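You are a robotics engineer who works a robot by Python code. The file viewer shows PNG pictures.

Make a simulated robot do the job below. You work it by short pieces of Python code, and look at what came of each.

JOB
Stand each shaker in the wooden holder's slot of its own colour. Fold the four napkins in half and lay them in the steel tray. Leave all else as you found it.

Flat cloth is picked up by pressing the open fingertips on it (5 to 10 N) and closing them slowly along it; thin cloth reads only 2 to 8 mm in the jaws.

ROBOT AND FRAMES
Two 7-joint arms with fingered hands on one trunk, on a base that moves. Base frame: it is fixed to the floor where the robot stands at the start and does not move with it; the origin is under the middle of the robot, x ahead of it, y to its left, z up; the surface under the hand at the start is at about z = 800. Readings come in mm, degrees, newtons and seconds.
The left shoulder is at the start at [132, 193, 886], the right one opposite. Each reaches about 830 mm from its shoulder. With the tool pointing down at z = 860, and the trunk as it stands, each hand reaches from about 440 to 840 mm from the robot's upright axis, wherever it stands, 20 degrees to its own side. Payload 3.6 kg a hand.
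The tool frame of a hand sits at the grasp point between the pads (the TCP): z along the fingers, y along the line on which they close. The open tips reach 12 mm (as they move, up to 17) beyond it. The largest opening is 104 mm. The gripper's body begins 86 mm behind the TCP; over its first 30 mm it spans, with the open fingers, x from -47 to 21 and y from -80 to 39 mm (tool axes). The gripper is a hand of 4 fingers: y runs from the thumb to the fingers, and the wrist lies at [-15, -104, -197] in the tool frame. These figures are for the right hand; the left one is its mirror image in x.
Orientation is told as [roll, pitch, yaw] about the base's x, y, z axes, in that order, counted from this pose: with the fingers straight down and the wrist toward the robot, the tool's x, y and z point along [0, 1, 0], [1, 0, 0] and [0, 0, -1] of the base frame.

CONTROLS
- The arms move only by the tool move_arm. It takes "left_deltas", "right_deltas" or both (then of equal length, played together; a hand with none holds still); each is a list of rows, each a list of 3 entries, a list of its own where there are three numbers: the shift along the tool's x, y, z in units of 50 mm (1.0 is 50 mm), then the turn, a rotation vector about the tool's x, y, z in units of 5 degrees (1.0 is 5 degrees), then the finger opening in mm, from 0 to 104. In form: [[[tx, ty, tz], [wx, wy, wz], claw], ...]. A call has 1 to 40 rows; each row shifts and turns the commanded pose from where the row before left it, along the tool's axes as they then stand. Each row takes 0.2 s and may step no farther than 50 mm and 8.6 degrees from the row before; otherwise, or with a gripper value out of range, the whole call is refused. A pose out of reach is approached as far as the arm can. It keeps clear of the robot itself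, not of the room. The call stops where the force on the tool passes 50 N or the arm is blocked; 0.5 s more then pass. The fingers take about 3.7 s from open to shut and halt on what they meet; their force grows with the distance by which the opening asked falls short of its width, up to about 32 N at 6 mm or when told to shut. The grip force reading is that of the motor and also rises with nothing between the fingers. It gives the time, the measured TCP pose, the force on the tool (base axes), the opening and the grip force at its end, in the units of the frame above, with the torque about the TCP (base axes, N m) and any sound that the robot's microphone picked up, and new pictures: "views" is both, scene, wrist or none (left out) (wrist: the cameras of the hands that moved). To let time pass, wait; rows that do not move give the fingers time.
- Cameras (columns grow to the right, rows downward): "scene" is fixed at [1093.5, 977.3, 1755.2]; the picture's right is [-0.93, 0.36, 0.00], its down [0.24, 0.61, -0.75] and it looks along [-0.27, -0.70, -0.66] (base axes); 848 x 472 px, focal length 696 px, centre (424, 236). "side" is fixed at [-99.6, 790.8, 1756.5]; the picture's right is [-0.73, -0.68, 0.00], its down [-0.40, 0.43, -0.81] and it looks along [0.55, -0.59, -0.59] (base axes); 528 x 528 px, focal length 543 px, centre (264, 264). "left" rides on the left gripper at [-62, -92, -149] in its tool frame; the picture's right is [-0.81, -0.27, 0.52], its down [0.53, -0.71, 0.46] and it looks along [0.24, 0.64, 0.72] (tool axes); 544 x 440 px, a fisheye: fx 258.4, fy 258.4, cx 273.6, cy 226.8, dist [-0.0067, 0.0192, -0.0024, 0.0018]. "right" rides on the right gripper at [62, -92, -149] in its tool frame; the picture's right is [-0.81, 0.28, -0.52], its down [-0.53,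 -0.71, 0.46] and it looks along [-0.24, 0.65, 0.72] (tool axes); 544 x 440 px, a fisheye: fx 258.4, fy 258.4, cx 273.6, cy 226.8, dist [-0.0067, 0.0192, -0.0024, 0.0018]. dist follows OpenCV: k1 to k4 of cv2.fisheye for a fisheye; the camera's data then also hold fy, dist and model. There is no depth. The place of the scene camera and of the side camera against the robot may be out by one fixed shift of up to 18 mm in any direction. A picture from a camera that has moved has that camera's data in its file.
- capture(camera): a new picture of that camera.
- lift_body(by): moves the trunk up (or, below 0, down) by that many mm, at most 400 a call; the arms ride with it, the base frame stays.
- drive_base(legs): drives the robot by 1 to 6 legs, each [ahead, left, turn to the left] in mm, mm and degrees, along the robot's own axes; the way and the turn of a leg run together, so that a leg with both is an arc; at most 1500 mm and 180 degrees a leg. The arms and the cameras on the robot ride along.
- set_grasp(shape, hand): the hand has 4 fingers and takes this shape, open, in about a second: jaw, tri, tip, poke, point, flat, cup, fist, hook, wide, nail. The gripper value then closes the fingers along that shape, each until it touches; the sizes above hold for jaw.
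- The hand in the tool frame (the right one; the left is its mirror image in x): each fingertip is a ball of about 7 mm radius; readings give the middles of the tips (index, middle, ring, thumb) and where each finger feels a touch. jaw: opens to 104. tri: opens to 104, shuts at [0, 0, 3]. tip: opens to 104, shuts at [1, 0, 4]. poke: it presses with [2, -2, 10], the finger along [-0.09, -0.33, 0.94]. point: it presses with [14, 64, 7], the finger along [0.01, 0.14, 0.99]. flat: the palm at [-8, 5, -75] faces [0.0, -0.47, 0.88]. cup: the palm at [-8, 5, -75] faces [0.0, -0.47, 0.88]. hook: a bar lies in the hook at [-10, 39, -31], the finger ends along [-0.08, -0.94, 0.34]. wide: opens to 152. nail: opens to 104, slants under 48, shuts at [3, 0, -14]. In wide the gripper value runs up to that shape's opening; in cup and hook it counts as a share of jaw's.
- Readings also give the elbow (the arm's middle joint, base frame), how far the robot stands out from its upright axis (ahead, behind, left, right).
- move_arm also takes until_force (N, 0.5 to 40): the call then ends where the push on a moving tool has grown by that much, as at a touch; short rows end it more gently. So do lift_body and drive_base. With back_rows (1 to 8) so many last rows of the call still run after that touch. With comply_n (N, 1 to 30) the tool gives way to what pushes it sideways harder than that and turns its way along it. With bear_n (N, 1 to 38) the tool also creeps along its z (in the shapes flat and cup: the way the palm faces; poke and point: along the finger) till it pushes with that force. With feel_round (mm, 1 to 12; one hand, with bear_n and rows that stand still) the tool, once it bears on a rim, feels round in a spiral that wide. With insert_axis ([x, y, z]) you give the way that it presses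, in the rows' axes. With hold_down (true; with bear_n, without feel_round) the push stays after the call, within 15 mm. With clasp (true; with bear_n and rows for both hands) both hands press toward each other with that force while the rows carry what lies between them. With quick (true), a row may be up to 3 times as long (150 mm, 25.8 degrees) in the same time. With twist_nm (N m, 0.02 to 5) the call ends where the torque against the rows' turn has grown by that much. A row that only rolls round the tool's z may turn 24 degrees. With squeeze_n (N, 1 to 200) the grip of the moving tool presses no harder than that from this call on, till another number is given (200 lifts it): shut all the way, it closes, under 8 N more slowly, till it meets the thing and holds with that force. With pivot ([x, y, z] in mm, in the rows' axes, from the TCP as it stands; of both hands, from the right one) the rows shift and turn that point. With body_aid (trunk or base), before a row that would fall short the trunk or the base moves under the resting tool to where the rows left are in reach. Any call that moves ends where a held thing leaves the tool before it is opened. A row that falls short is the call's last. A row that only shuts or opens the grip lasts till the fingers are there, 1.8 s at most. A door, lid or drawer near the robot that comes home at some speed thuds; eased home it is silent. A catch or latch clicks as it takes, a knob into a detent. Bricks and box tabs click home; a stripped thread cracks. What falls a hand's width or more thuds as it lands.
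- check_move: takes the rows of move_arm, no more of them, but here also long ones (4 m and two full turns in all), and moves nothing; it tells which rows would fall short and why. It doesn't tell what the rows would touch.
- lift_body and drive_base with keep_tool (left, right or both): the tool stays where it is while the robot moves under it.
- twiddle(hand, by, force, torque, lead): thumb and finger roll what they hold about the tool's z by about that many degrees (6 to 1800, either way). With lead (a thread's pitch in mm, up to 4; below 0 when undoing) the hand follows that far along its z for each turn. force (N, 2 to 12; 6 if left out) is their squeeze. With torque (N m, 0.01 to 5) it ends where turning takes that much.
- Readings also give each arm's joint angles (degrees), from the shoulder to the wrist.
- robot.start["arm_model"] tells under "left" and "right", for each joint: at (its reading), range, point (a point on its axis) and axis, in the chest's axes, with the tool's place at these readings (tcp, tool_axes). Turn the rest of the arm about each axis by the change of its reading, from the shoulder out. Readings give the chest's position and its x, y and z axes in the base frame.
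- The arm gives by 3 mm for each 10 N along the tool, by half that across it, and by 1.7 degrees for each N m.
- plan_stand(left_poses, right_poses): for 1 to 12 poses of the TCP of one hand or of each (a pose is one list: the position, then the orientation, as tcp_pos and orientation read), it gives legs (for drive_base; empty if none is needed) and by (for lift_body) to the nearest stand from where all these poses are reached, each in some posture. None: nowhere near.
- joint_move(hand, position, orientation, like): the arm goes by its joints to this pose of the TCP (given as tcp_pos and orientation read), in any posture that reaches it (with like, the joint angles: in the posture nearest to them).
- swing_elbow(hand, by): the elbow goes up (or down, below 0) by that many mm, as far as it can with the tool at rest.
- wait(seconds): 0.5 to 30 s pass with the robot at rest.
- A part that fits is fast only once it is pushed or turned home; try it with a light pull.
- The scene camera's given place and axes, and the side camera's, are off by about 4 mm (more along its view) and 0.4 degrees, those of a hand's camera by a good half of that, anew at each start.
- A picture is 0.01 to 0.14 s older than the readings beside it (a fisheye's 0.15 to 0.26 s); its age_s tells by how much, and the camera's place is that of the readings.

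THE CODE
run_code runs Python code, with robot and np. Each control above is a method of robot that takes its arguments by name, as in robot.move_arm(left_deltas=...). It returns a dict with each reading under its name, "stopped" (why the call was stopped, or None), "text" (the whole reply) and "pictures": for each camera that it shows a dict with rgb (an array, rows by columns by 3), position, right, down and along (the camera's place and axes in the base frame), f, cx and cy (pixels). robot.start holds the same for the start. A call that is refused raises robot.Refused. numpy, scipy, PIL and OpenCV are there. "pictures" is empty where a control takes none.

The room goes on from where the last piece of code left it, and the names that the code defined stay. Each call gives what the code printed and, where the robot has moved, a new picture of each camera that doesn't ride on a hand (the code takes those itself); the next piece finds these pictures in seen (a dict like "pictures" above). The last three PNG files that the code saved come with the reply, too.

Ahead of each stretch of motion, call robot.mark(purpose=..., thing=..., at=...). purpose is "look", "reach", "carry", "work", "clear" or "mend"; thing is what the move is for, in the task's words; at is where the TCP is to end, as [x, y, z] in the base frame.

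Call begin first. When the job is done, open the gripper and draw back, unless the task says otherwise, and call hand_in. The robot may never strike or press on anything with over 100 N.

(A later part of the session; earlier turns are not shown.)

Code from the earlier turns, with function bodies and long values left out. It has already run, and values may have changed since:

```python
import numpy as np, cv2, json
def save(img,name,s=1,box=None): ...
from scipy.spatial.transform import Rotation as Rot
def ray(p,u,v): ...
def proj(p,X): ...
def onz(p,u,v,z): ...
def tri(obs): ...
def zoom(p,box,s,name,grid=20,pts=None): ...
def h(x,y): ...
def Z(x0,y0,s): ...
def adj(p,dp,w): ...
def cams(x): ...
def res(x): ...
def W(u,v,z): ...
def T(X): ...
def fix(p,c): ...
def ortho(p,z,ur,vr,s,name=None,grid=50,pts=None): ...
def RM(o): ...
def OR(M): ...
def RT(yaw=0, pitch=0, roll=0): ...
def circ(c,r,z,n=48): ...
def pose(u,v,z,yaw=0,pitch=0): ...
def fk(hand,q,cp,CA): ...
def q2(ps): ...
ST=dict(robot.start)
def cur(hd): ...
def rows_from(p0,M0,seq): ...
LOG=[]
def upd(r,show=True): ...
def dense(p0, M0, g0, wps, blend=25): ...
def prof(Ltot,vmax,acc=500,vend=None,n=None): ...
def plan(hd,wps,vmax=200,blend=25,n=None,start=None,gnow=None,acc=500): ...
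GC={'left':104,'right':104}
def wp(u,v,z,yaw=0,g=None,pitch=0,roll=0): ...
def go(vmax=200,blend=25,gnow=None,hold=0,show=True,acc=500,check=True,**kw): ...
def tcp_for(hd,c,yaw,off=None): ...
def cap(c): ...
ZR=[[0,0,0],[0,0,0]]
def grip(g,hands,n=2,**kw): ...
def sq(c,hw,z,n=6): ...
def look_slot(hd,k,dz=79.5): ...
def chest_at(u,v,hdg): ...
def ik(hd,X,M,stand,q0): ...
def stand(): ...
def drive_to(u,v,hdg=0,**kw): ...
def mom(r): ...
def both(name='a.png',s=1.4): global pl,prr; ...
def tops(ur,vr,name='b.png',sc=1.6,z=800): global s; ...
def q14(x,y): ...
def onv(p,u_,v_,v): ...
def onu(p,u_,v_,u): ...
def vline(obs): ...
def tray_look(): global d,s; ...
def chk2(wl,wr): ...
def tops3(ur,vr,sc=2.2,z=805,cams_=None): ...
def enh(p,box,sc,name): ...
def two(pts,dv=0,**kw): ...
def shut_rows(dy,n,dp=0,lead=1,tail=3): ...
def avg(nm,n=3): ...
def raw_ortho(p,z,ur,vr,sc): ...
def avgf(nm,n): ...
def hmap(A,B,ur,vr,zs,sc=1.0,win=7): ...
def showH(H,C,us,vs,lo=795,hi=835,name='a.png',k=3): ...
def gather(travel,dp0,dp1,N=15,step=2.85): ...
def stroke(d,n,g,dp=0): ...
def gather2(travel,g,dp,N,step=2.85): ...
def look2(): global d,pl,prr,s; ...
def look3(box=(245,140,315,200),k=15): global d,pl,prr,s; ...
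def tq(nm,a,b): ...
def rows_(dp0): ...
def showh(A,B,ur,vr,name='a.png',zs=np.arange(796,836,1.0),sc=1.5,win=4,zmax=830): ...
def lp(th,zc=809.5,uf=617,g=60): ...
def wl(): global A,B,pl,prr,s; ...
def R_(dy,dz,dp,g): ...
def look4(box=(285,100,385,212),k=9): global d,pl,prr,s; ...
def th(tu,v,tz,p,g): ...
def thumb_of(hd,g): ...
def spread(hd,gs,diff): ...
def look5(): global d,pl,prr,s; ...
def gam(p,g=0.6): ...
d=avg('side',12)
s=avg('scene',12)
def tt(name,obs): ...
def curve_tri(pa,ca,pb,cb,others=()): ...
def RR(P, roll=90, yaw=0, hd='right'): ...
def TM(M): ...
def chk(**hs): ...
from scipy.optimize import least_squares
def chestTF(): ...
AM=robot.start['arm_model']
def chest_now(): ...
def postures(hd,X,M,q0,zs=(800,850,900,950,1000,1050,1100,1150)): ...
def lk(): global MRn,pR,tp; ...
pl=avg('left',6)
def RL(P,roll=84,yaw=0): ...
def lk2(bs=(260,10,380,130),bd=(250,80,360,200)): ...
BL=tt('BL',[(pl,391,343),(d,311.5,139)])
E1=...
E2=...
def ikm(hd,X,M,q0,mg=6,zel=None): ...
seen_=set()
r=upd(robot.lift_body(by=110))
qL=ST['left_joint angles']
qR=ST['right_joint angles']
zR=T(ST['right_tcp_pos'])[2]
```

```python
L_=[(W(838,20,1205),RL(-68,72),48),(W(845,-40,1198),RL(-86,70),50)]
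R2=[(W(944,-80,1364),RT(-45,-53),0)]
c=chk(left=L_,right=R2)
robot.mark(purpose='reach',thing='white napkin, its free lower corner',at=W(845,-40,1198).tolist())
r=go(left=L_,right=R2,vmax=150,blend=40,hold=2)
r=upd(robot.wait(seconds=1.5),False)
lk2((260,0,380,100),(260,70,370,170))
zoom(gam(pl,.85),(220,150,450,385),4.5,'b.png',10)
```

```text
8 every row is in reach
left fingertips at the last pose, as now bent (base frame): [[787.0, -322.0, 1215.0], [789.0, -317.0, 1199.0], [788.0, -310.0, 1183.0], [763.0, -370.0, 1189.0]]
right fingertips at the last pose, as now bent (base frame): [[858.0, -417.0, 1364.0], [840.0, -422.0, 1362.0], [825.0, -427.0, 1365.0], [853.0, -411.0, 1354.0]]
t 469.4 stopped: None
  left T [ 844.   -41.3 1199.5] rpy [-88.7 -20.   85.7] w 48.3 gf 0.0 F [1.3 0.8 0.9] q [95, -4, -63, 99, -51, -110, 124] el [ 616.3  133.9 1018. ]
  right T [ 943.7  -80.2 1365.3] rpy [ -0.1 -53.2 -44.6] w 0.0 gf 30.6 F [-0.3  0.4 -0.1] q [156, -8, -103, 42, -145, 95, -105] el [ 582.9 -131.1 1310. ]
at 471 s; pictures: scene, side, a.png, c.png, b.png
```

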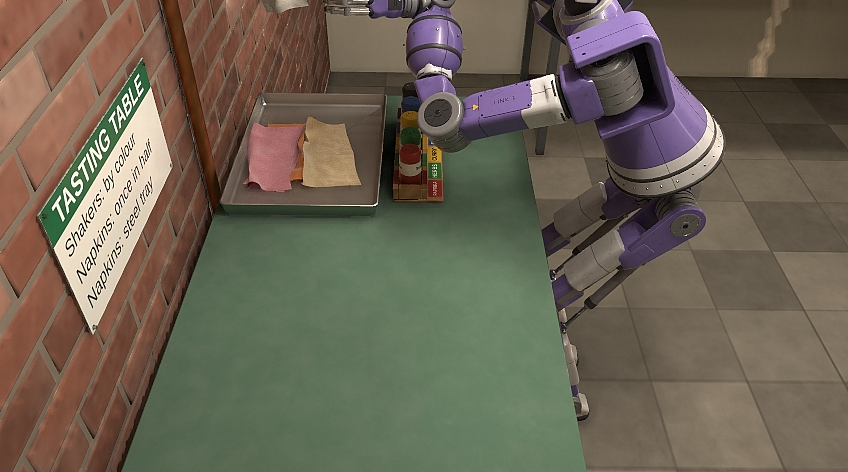

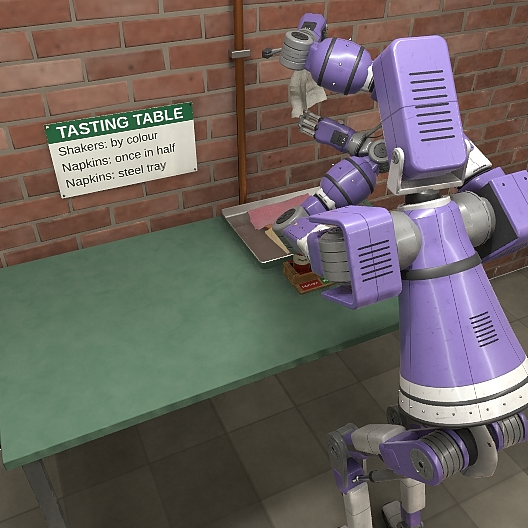

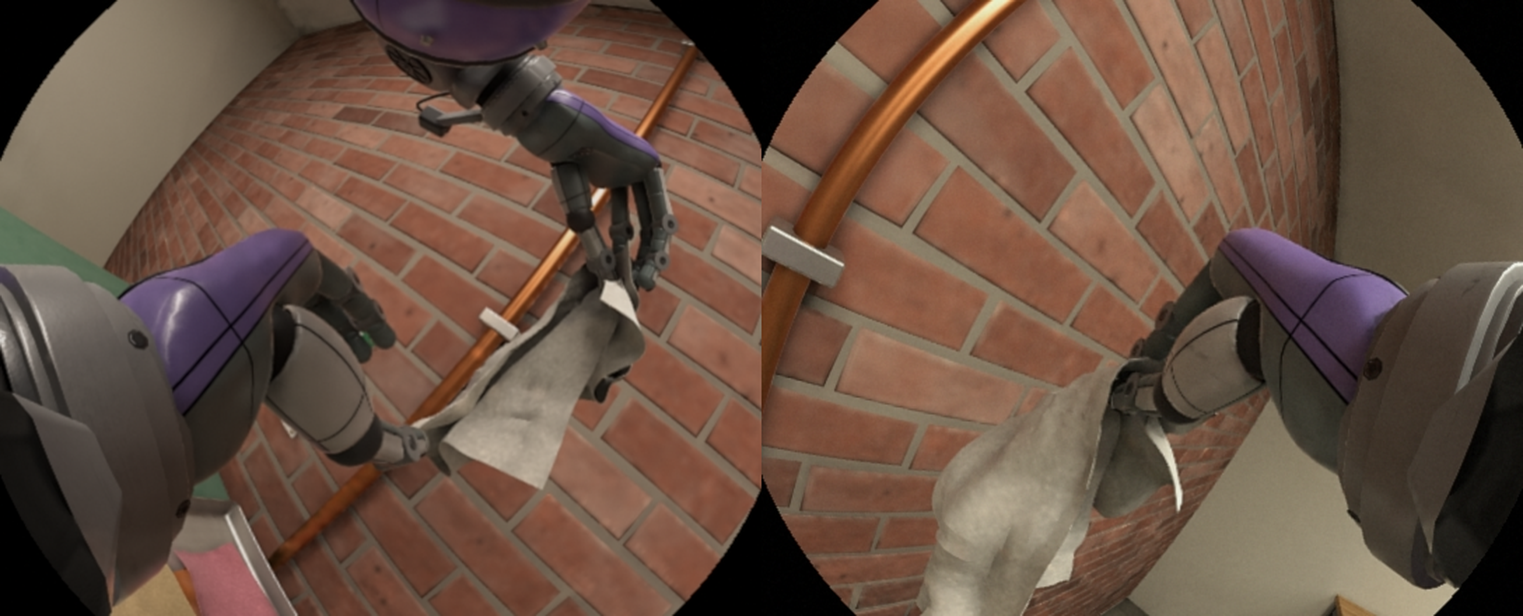

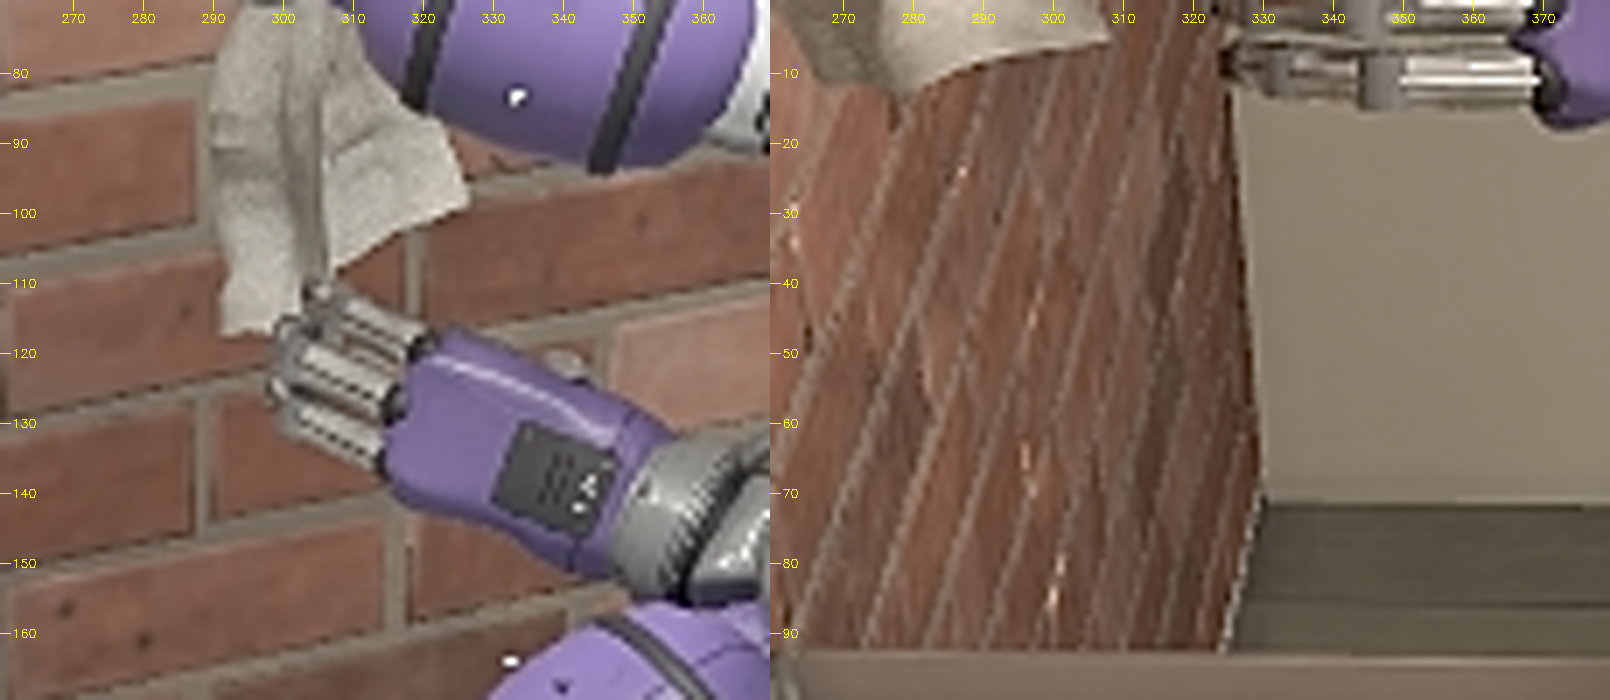

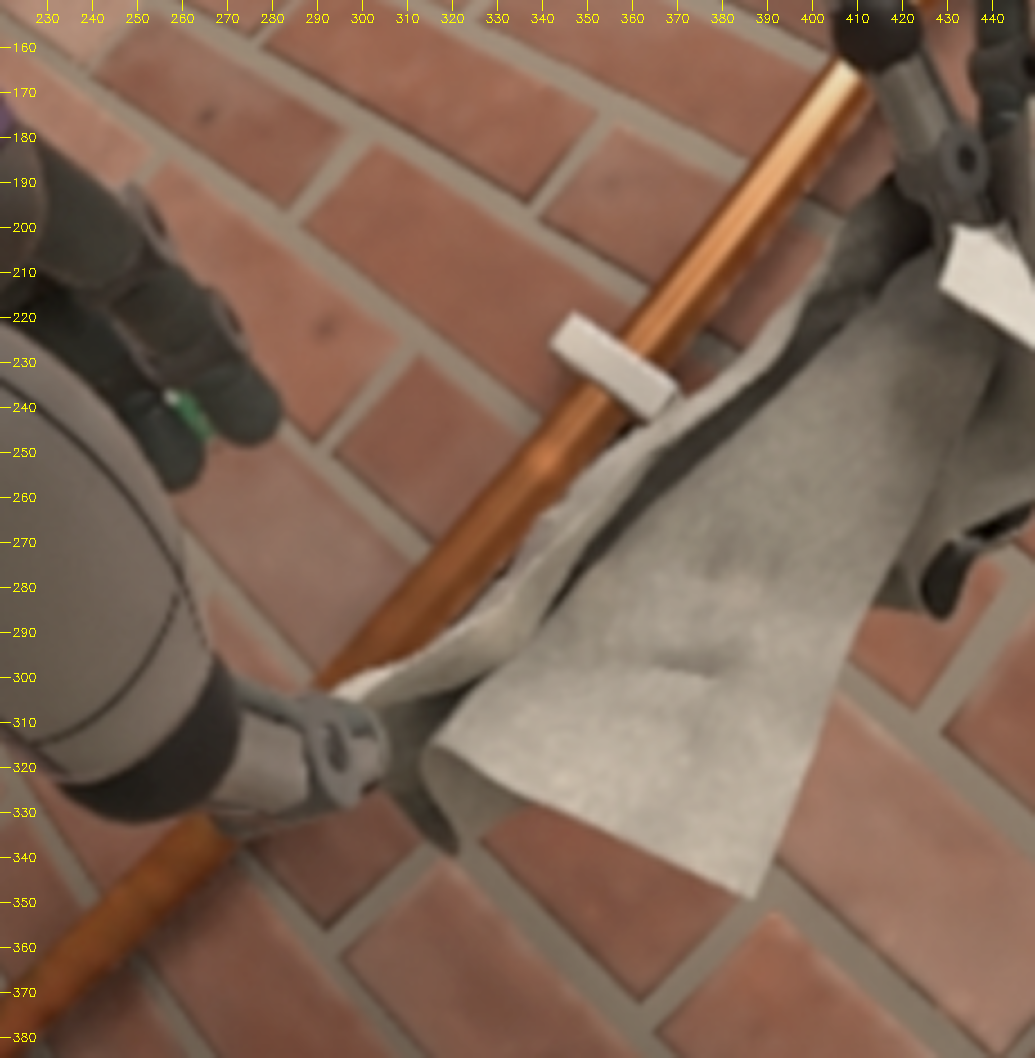

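```python
pRo=W(924.7,-35.1,1251.9); pRn=cur('right')[0]
Rz=Rot.from_euler('z',-19.1,degrees=True).as_matrix()
tr=lambda e: pRn+Rz@(W(*e)-pRo)
for e in list(E1)+list(E2[1:])+[T(BL)]:
    X=tr(e); print(T(X),np.round(proj(pl,X)),np.round(proj(s,X)),np.round(proj(d,X)))
tt('BL',[(pl,387,349),(d,326.5,98.5)])
pLc,MLc=cur('left'); print([T(pLc+MLc@np.array(t)) for t in ST['left_fingertips']],T(pl['position']))
zoom(gam(pl,.85),(270,220,400,350),8,'b.png',10,[proj(pl,tr(e)) for e in list(E1)+list(E2[1:])])
```

```text
[ 897.9  -52.2 1169.4] [290. 324.] [309.   4.] [310. 119.]
[ 905.4  -54.2 1185.2] [307. 314.] [305.  -4.] [310. 113.]
[ 912.7  -57.9 1200.1] [324. 306.] [300. -12.] [310. 107.]
[ 920.4  -56.9 1219.9] [340. 290.] [295. -22.] [309.  99.]
[ 924.4  -57.9 1249.2] [362. 268.] [292. -37.] [309.  88.]
[ 930.   -51.6 1288.8] [384. 235.] [286. -57.] [306.  73.]
[ 907.8  -37.9 1173.4] [289. 311.] [303.   5.] [304. 118.]
[ 924.1  -29.1 1172.6] [290. 308.] [294.   7.] [299. 116.]
[ 944.2  -20.2 1168.8] [291. 308.] [283.  11.] [292. 116.]
[ 926.5 -116.1 1211.2] [380. 340.] [297. -29.] [326.  98.]
BL [ 935.  -125.1 1207.4] [[-1.4, 0.7], [0.1, -0.5]]
[array([ 849.8,  -14.6, 1215.5]), array([ 850.5,   -8.2, 1199.6]), array([ 846. ,   -1.4, 1184.2]), array([ 845. ,  -72.1, 1188.6])] [ 689.3 -137.6 1229.1]
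at 471 s; pictures: b.png
```

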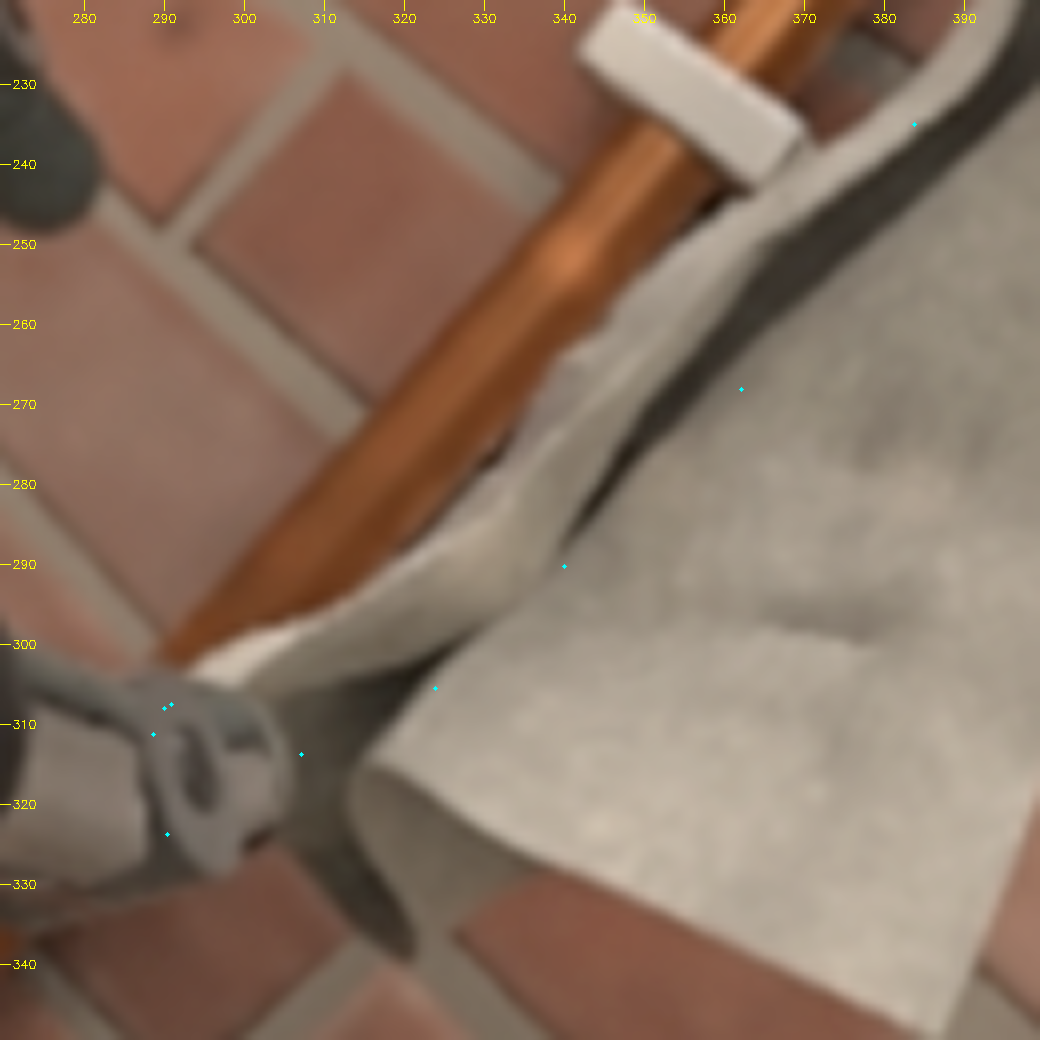

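```python
zoom(gam(d,.8),(280,70,335,130),14,'a.png',5)
print('edge');_=curve_tri(d,[(306.3,109),(306.2,104),(306,98),(305.7,90)],pl,[(290,307),(308,304),(322,301),(333,298),(340,289),(346,277),(357,260),(364,251),(380,237)],(s,))
print('bottom layer hem');_=curve_tri(d,[(326.5,98.5),(319,101.5),(313,104.5),(307.5,108)],pl,[(387,349),(360,337),(335,326),(316,315)],(s,))
for q in((288,307),(292,306),(285,308)): tt('TL',[(pl,q[0],q[1]),(s,308,5.3)])
```

```text
edge
(306.3, 109) -> [ 914.4  -47.6 1194.5] err 0.1 [313. 303.] [[299.0, -8.0]]
(306.2, 104) -> [ 924.2  -52.2 1204.8] err 0.2 [327. 300.] [[294.0, -14.0]]
(306, 98) -> [ 928.4  -53.1 1220.6] err 0.2 [340. 289.] [[291.0, -22.0]]
(305.7, 90) -> [ 925.4  -49.2 1244.3] err 0.3 [352. 267.] [[291.0, -33.0]]
bottom layer hem
(326.5, 98.5) -> [ 930.9 -122.  1207.7] err 0.2 [383. 347.] [[295.0, -29.0]]
(319, 101.5) -> [ 936.8 -101.3 1200.4] err 0.1 [363. 338.] [[291.0, -21.0]]
(313, 104.5) -> [ 938.6  -83.  1193.8] err 0.1 [345. 330.] [[290.0, -14.0]]
(307.5, 108) -> [ 934.8  -63.2 1188. ] err 0.1 [326. 321.] [[290.0, -8.0]]
TL [ 898.4  -37.6 1175.5] [[-2.6, 1.1], [-0.5, -1.3]]
TL [ 899.1  -38.6 1176.9] [[-4.5, 1.8], [-0.8, -2.2]]
TL [ 897.9  -37.  1174.2] [[-1.1, 0.5], [-0.2, -0.5]]
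at 471 s; pictures: a.png
```

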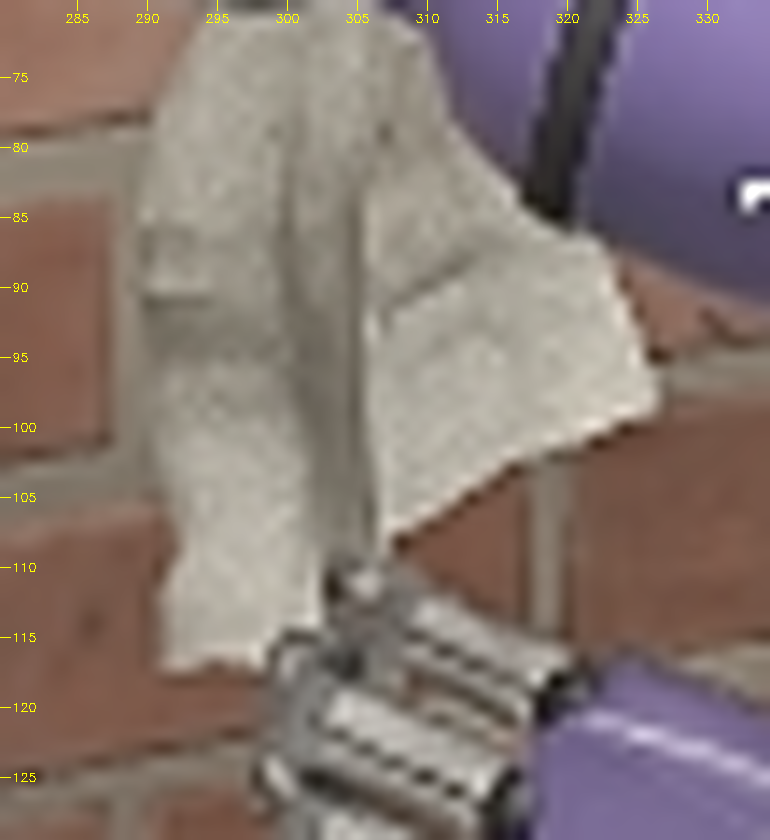

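```python
MLg=RL(-94,58); print(TM(MLg))
L_=[(W(875,-37,1188),RL(-90,60),40),(W(922,-36,1187),MLg,38)]
c=chk(left=L_)
robot.mark(purpose='reach',thing='white napkin, its free lower corner',at=W(922,-36,1187).tolist())
r=go(left=L_,vmax=90,blend=20,hold=1)
lk2((260,0,380,70),(270,70,370,140))
pLc,MLc=cur('left'); tp=[pLc+MLc@np.array(t) for t in ST['left_fingertips']]; print([T(t) for t in tp])
zoom(gam(pl,.85),(230,190,400,360),6,'b.png',10,[proj(pl,t) for t in tp]+[proj(pl,pLc+MLc[:,2]*3)])
```

```text
[[-0.   0.5 -0.8]
 [-0.1  0.8  0.5]
 [ 1.   0.1  0. ]]
5 every row is in reach
left fingertips at the last pose, as now bent (base frame): [[857.0, -346.0, 1208.0], [860.0, -337.0, 1194.0], [860.0, -327.0, 1180.0], [842.0, -394.0, 1169.0]]
t 473.1 stopped: None
  left T [ 922.3  -35.3 1186.7] rpy [-92.4 -32.1  94.9] w 38.4 gf 0.1 F [1.1 1.  0.6] q [106, -3, -75, 76, -44, -106, 136] el [ 632.5  139.1 1065. ]
  right T [ 943.5  -79.9 1365.6] rpy [  0.  -53.2 -44.6] w 0.0 gf 29.7 F [-0.3  0.6 -0.1] q [156, -8, -103, 42, -145, 95, -105] el [ 582.9 -131.1 1309. ]
[array([ 923.7,  -16.2, 1206. ]), array([ 925.1,   -7.4, 1191.7]), array([ 920.5,    2. , 1177.8]), array([ 926.9,  -57. , 1172.5])]
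at 475 s; pictures: scene, side, a.png, c.png, b.png
```

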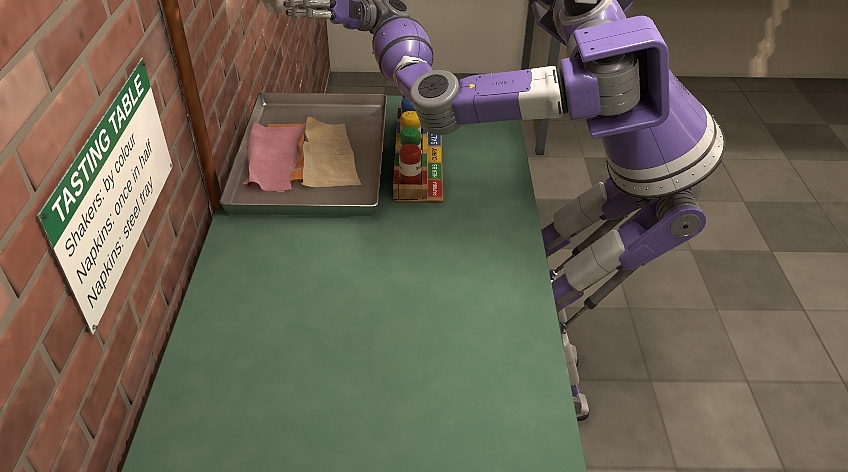

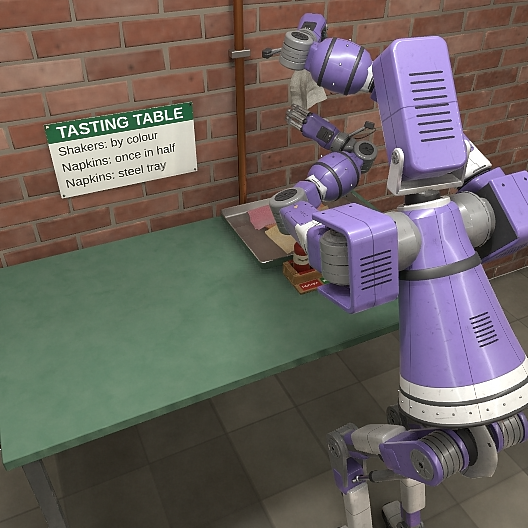

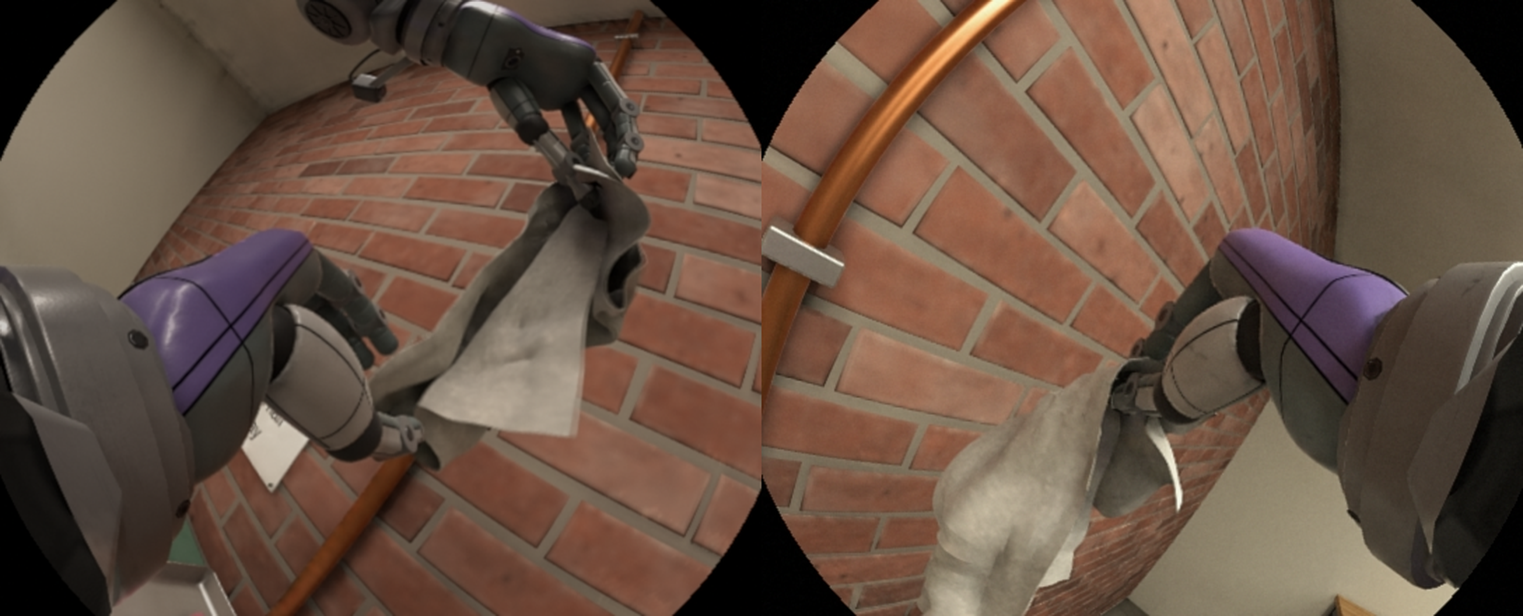

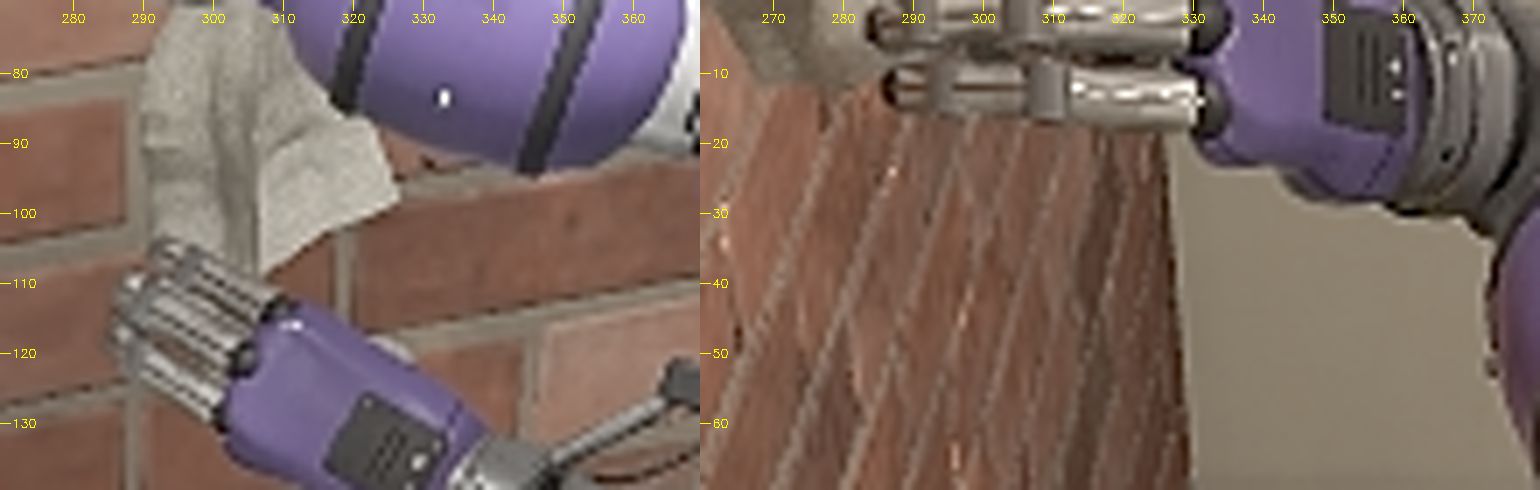

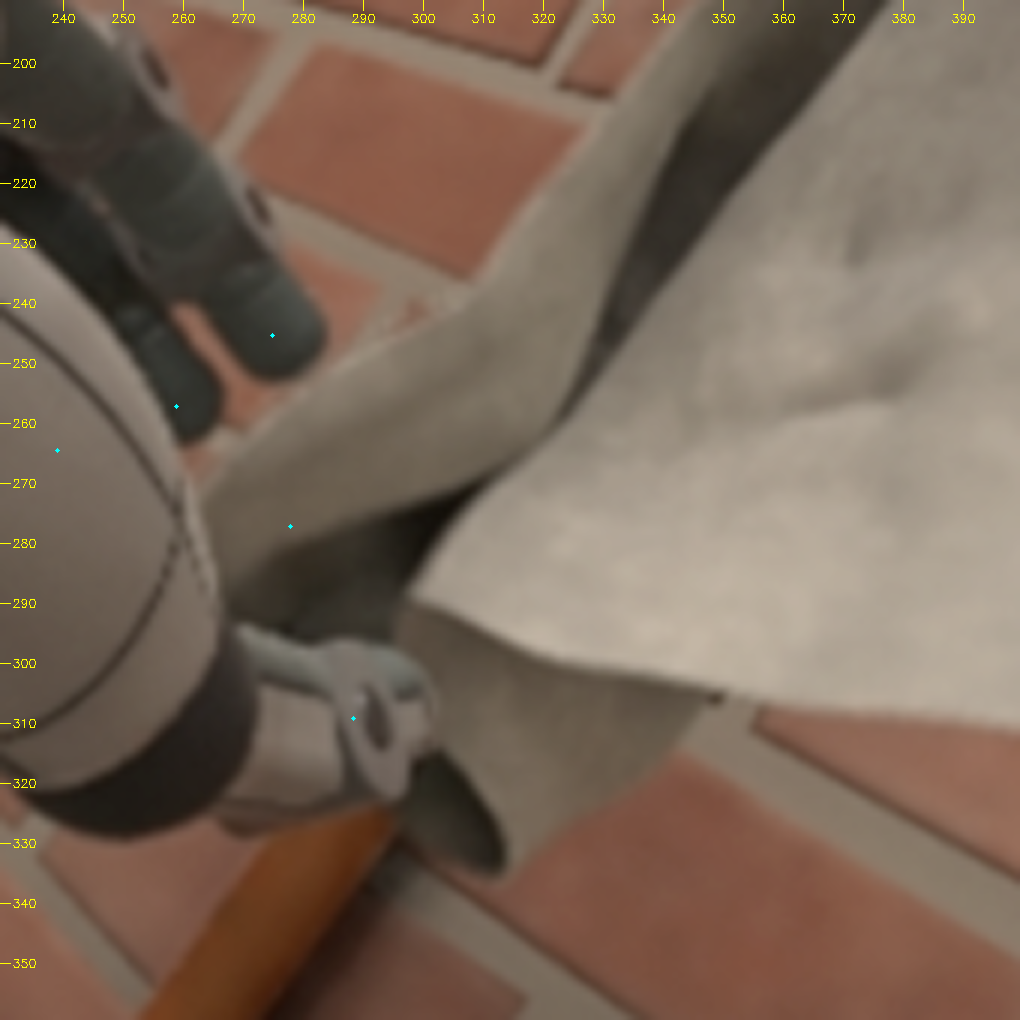

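```python
r=grip(0,['left'],3); mom(r)
lk2((260,0,380,70),(270,70,370,140))
zoom(gam(pl,.85),(230,190,400,360),6,'b.png',10)
```

```text
t 477.9 stopped: None
  left T [ 922.3  -35.4 1186.6] rpy [-92.4 -32.1  94.9] w 0.0 gf 29.9 F [1.1 1.  0.6] q [106, -3, -75, 76, -44, -106, 136] el [ 632.5  139.1 1065. ]
  right T [ 943.7  -80.2 1365.4] rpy [  0.  -53.2 -44.6] w 0.0 gf 29.9 F [-0.2  0.5  0.4] q [156, -8, -103, 42, -145, 95, -105] el [ 582.9 -131.1 1309. ]
   left Fz 0.6 Mu,Mv [0.021, 0.029] touch None tips [[-7.5, 7.5, 5.1], [10.9, -0.6, 3.9], [28.2, 0.5, 0.0], [-1.7, -0.7, 3.0]]
   right Fz 0.4 Mu,Mv [0.025, 0.074] touch None tips [[6.2, 2.6, 4.3], [-12.5, -1.6, 2.4], [-27.7, -0.1, -0.7], [4.4, -10.8, 4.6]]
at 478 s; pictures: scene, side, a.png, c.png, b.png
```

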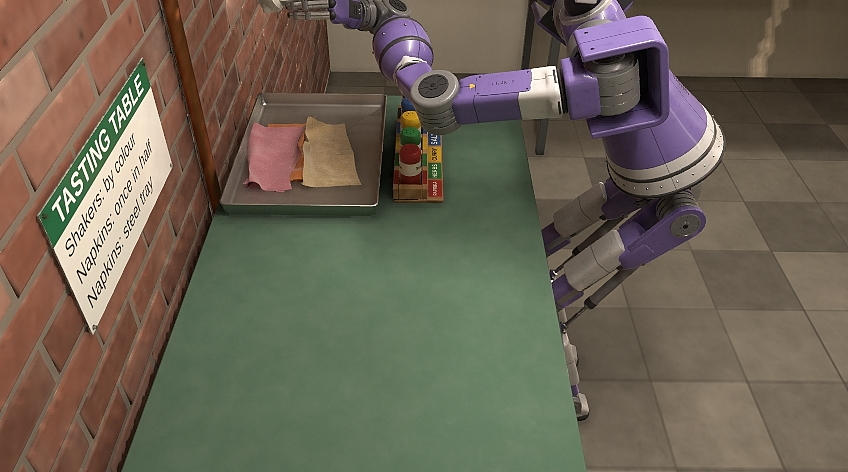

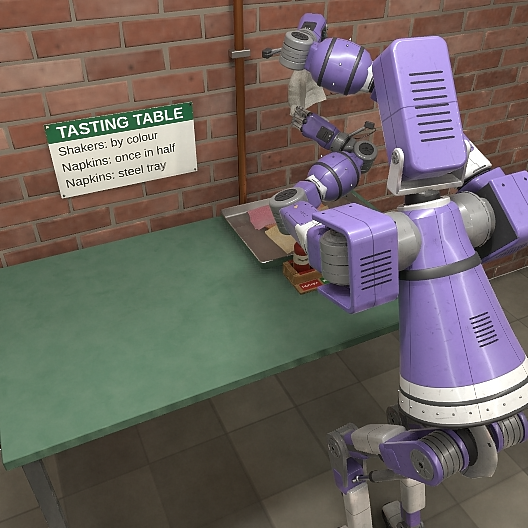

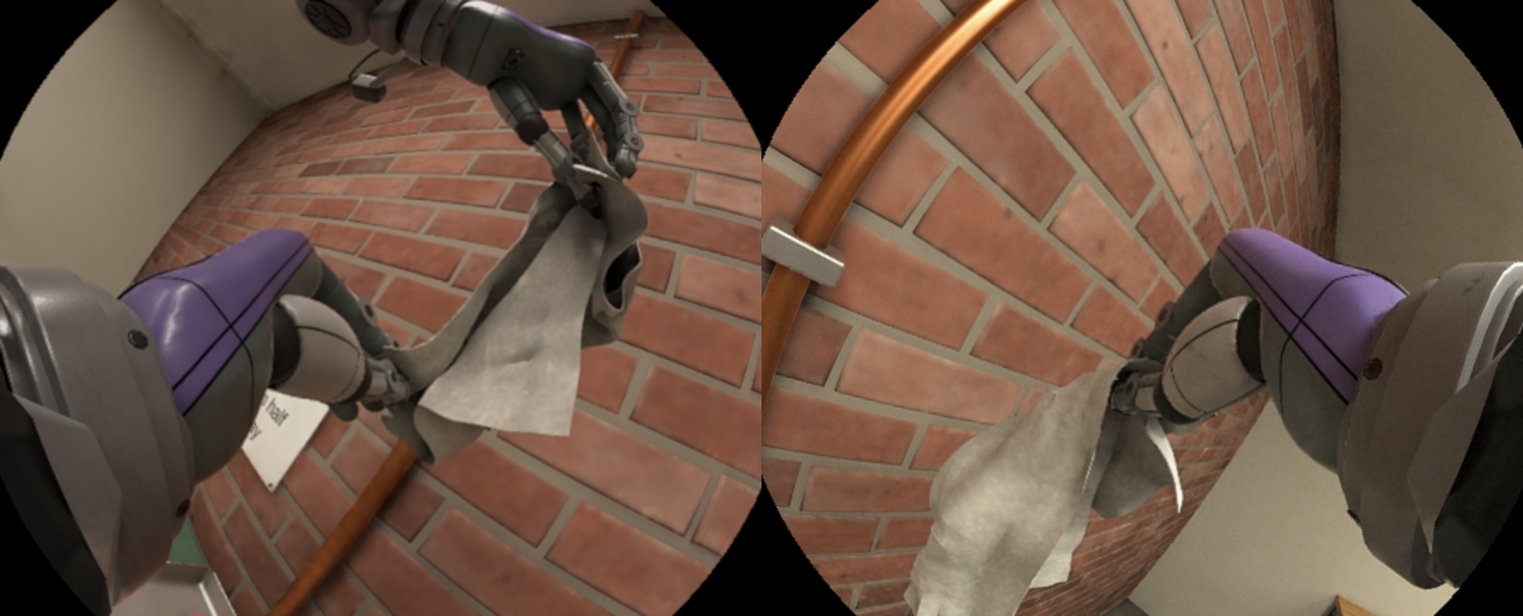

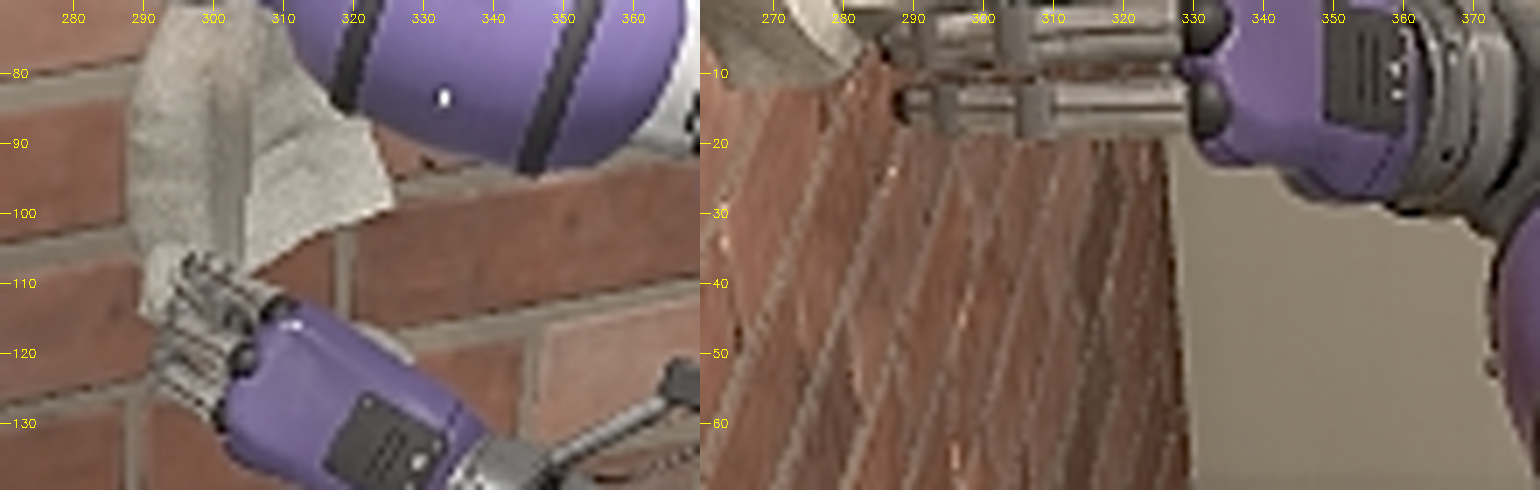

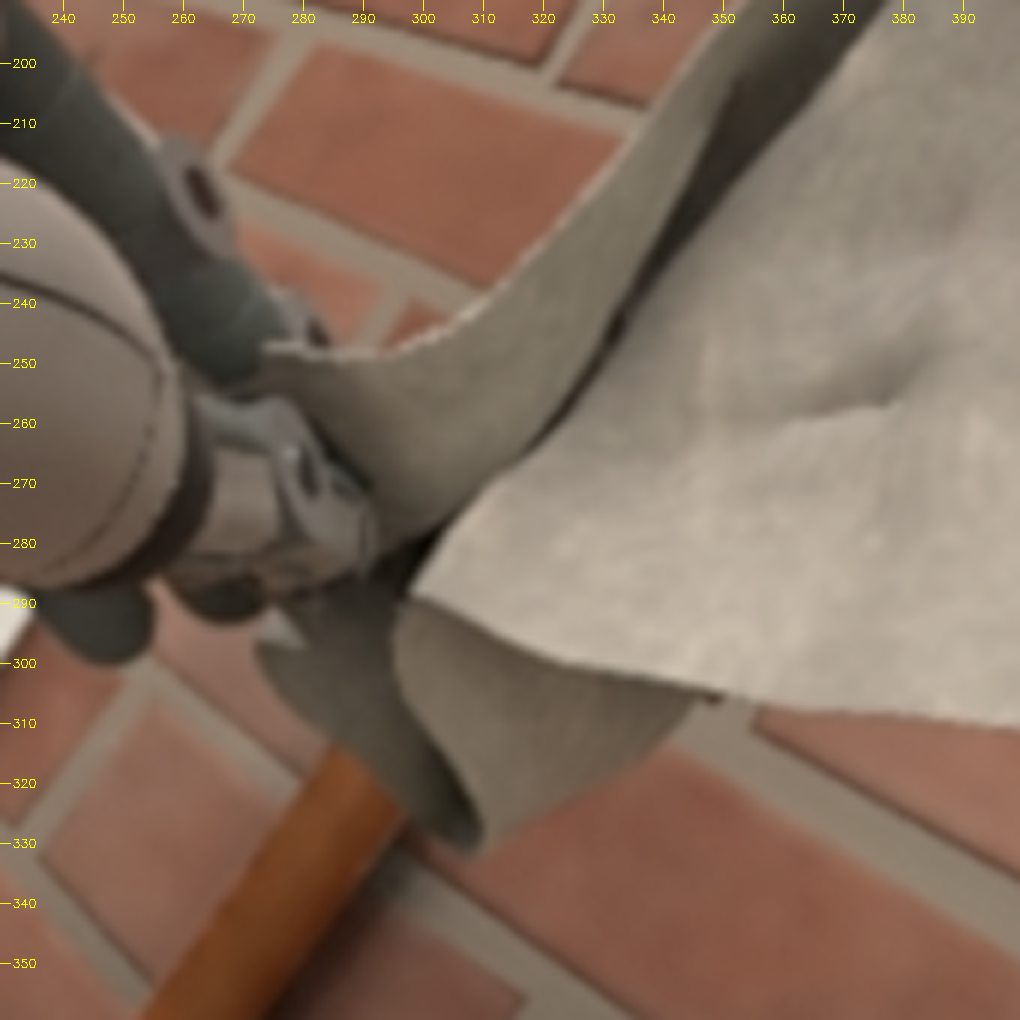

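```python
def RLy(P,roll,yaw): return RR(P,roll,yaw,'left')
L_=[(W(915,25,1190),RLy(-75,42,-5),0),(W(912,72,1215),RLy(-52,24,-15),0),(W(918,66,1243),RLy(-35,10,-32),0),(W(928,36,1258),RLy(-22,0,-48),0)]
R2=[(W(932,-103,1322),RR(-52,8,-28),0),(W(908,-116,1225),RR(-52,30,-10),0),(W(888,-76,1125),RR(-58,60,0),0),(W(876,-10,1080),RR(-66,82,0),0)]
def joint_plan(L_,R2,nseg,blend=1.2):
    # both hands pass their k-th waypoints at the same time
    out={}; seqs={}
    n=sum(nseg); tk=np.r_[0,np.cumsum(nseg)]
    x=np.linspace(0,1,n+1)[1:]; a=0.16
    sx=np.where(x<a,x*x/(2*a),np.where(x>1-a,1-a-(1-x)**2/(2*a),x-a/2))/(1-a); tt_=sx*n
    from scipy.interpolate import CubicSpline
    from scipy.spatial.transform import RotationSpline
    for hd,ws in(('left',L_),('right',R2)):
        p0,M0=cur(hd)
        P=CubicSpline(tk,np.array([p0]+[w[0] for w in ws]),bc_type='natural'); Rs=RotationSpline(tk.astype(float),Rot.from_matrix(np.array([M0]+[w[1] for w in ws])))
        G=[GC[hd]]+[w[2] for w in ws]
        seqs[hd]=[(P(t),Rs(t).as_matrix(),float(np.interp(t,tk,G))) for t in tt_]
        out[hd+'_deltas']=rows_from(p0,M0,seqs[hd])
    return out,seqs
args,seqs=joint_plan(L_,R2,(6,6,7,7))
print(np.round([np.linalg.norm(a[0]-b[0]) for a,b in zip(seqs['left'],seqs['right'])]))
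for hd in('left','right'): print(hd,max(np.linalg.norm(r_[0]) for r_ in args[hd+'_deltas'])*50,max(np.linalg.norm(r_[1]) for r_ in args[hd+'_deltas'])*5)
print(robot.check_move(**args)['text'])
```

```text
[185. 185. 185. 185. 186. 186. 185. 184. 183. 184. 186. 188. 189. 190.
 189. 189. 188. 187. 186. 186. 186. 187. 188. 189. 191. 191.]
left 12.2241688134207 7.0984080138052725
right 21.59962374637073 6.047772308990346
every row is in reach
left fingertips at the last pose, as now bent (base frame): [[875.0, -312.0, 1256.0], [890.0, -298.0, 1254.0], [905.0, -292.0, 1258.0], [877.0, -303.0, 1255.0]]
right fingertips at the last pose, as now bent (base frame): [[818.0, -328.0, 1086.0], [816.0, -326.0, 1067.0], [812.0, -330.0, 1052.0], [817.0, -315.0, 1082.0]]
at 478 s; pictures: scene, side
```

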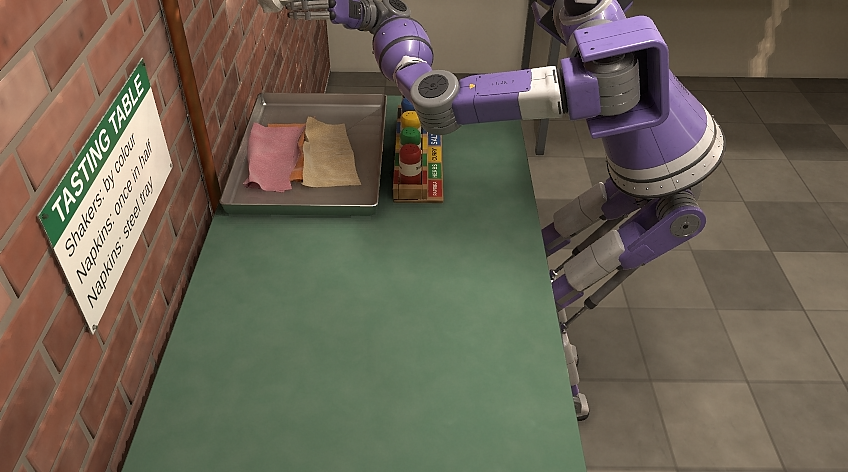

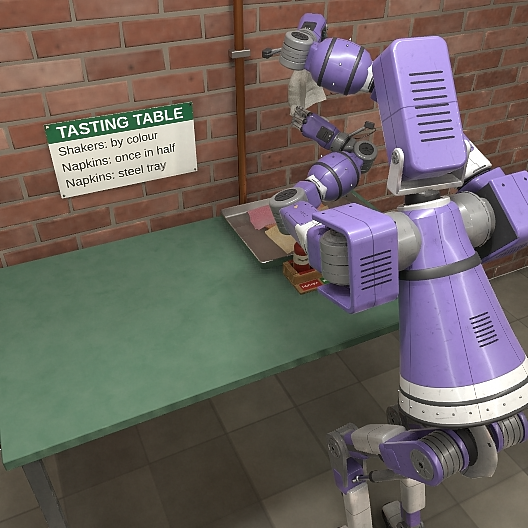

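```python
robot.mark(purpose='mend',thing='white napkin: hang it from the left corner',at=W(928,36,1258).tolist())
for hd in('left','right'): args[hd+'_deltas']+= [ZR+[0]]*2
r=upd(robot.move_arm(**args))
r=upd(robot.wait(seconds=1),False)
lk2((250,0,380,120),(250,70,370,190))
```

```text
t 483.9 stopped: None
  left T [ 928.1   36.5 1257.3] rpy [ -0.3 -22.  -47.9] w 0.0 gf 29.9 F [ 0.1 -0.5 -0.7] q [142, 24, -76, 54, 108, -63, -14] el [ 603.2  286.5 1254. ]
  right T [ 876.5   -9.6 1079.9] rpy [ 86.6  -7.3 -65.7] w 0.0 gf 29.5 F [-0.1  0.7  0.3] q [143, 8, -129, 111, -160, 101, 32] el [ 625.  -223.1 1242. ]
at 485 s; pictures: scene, side, a.png, c.png
```

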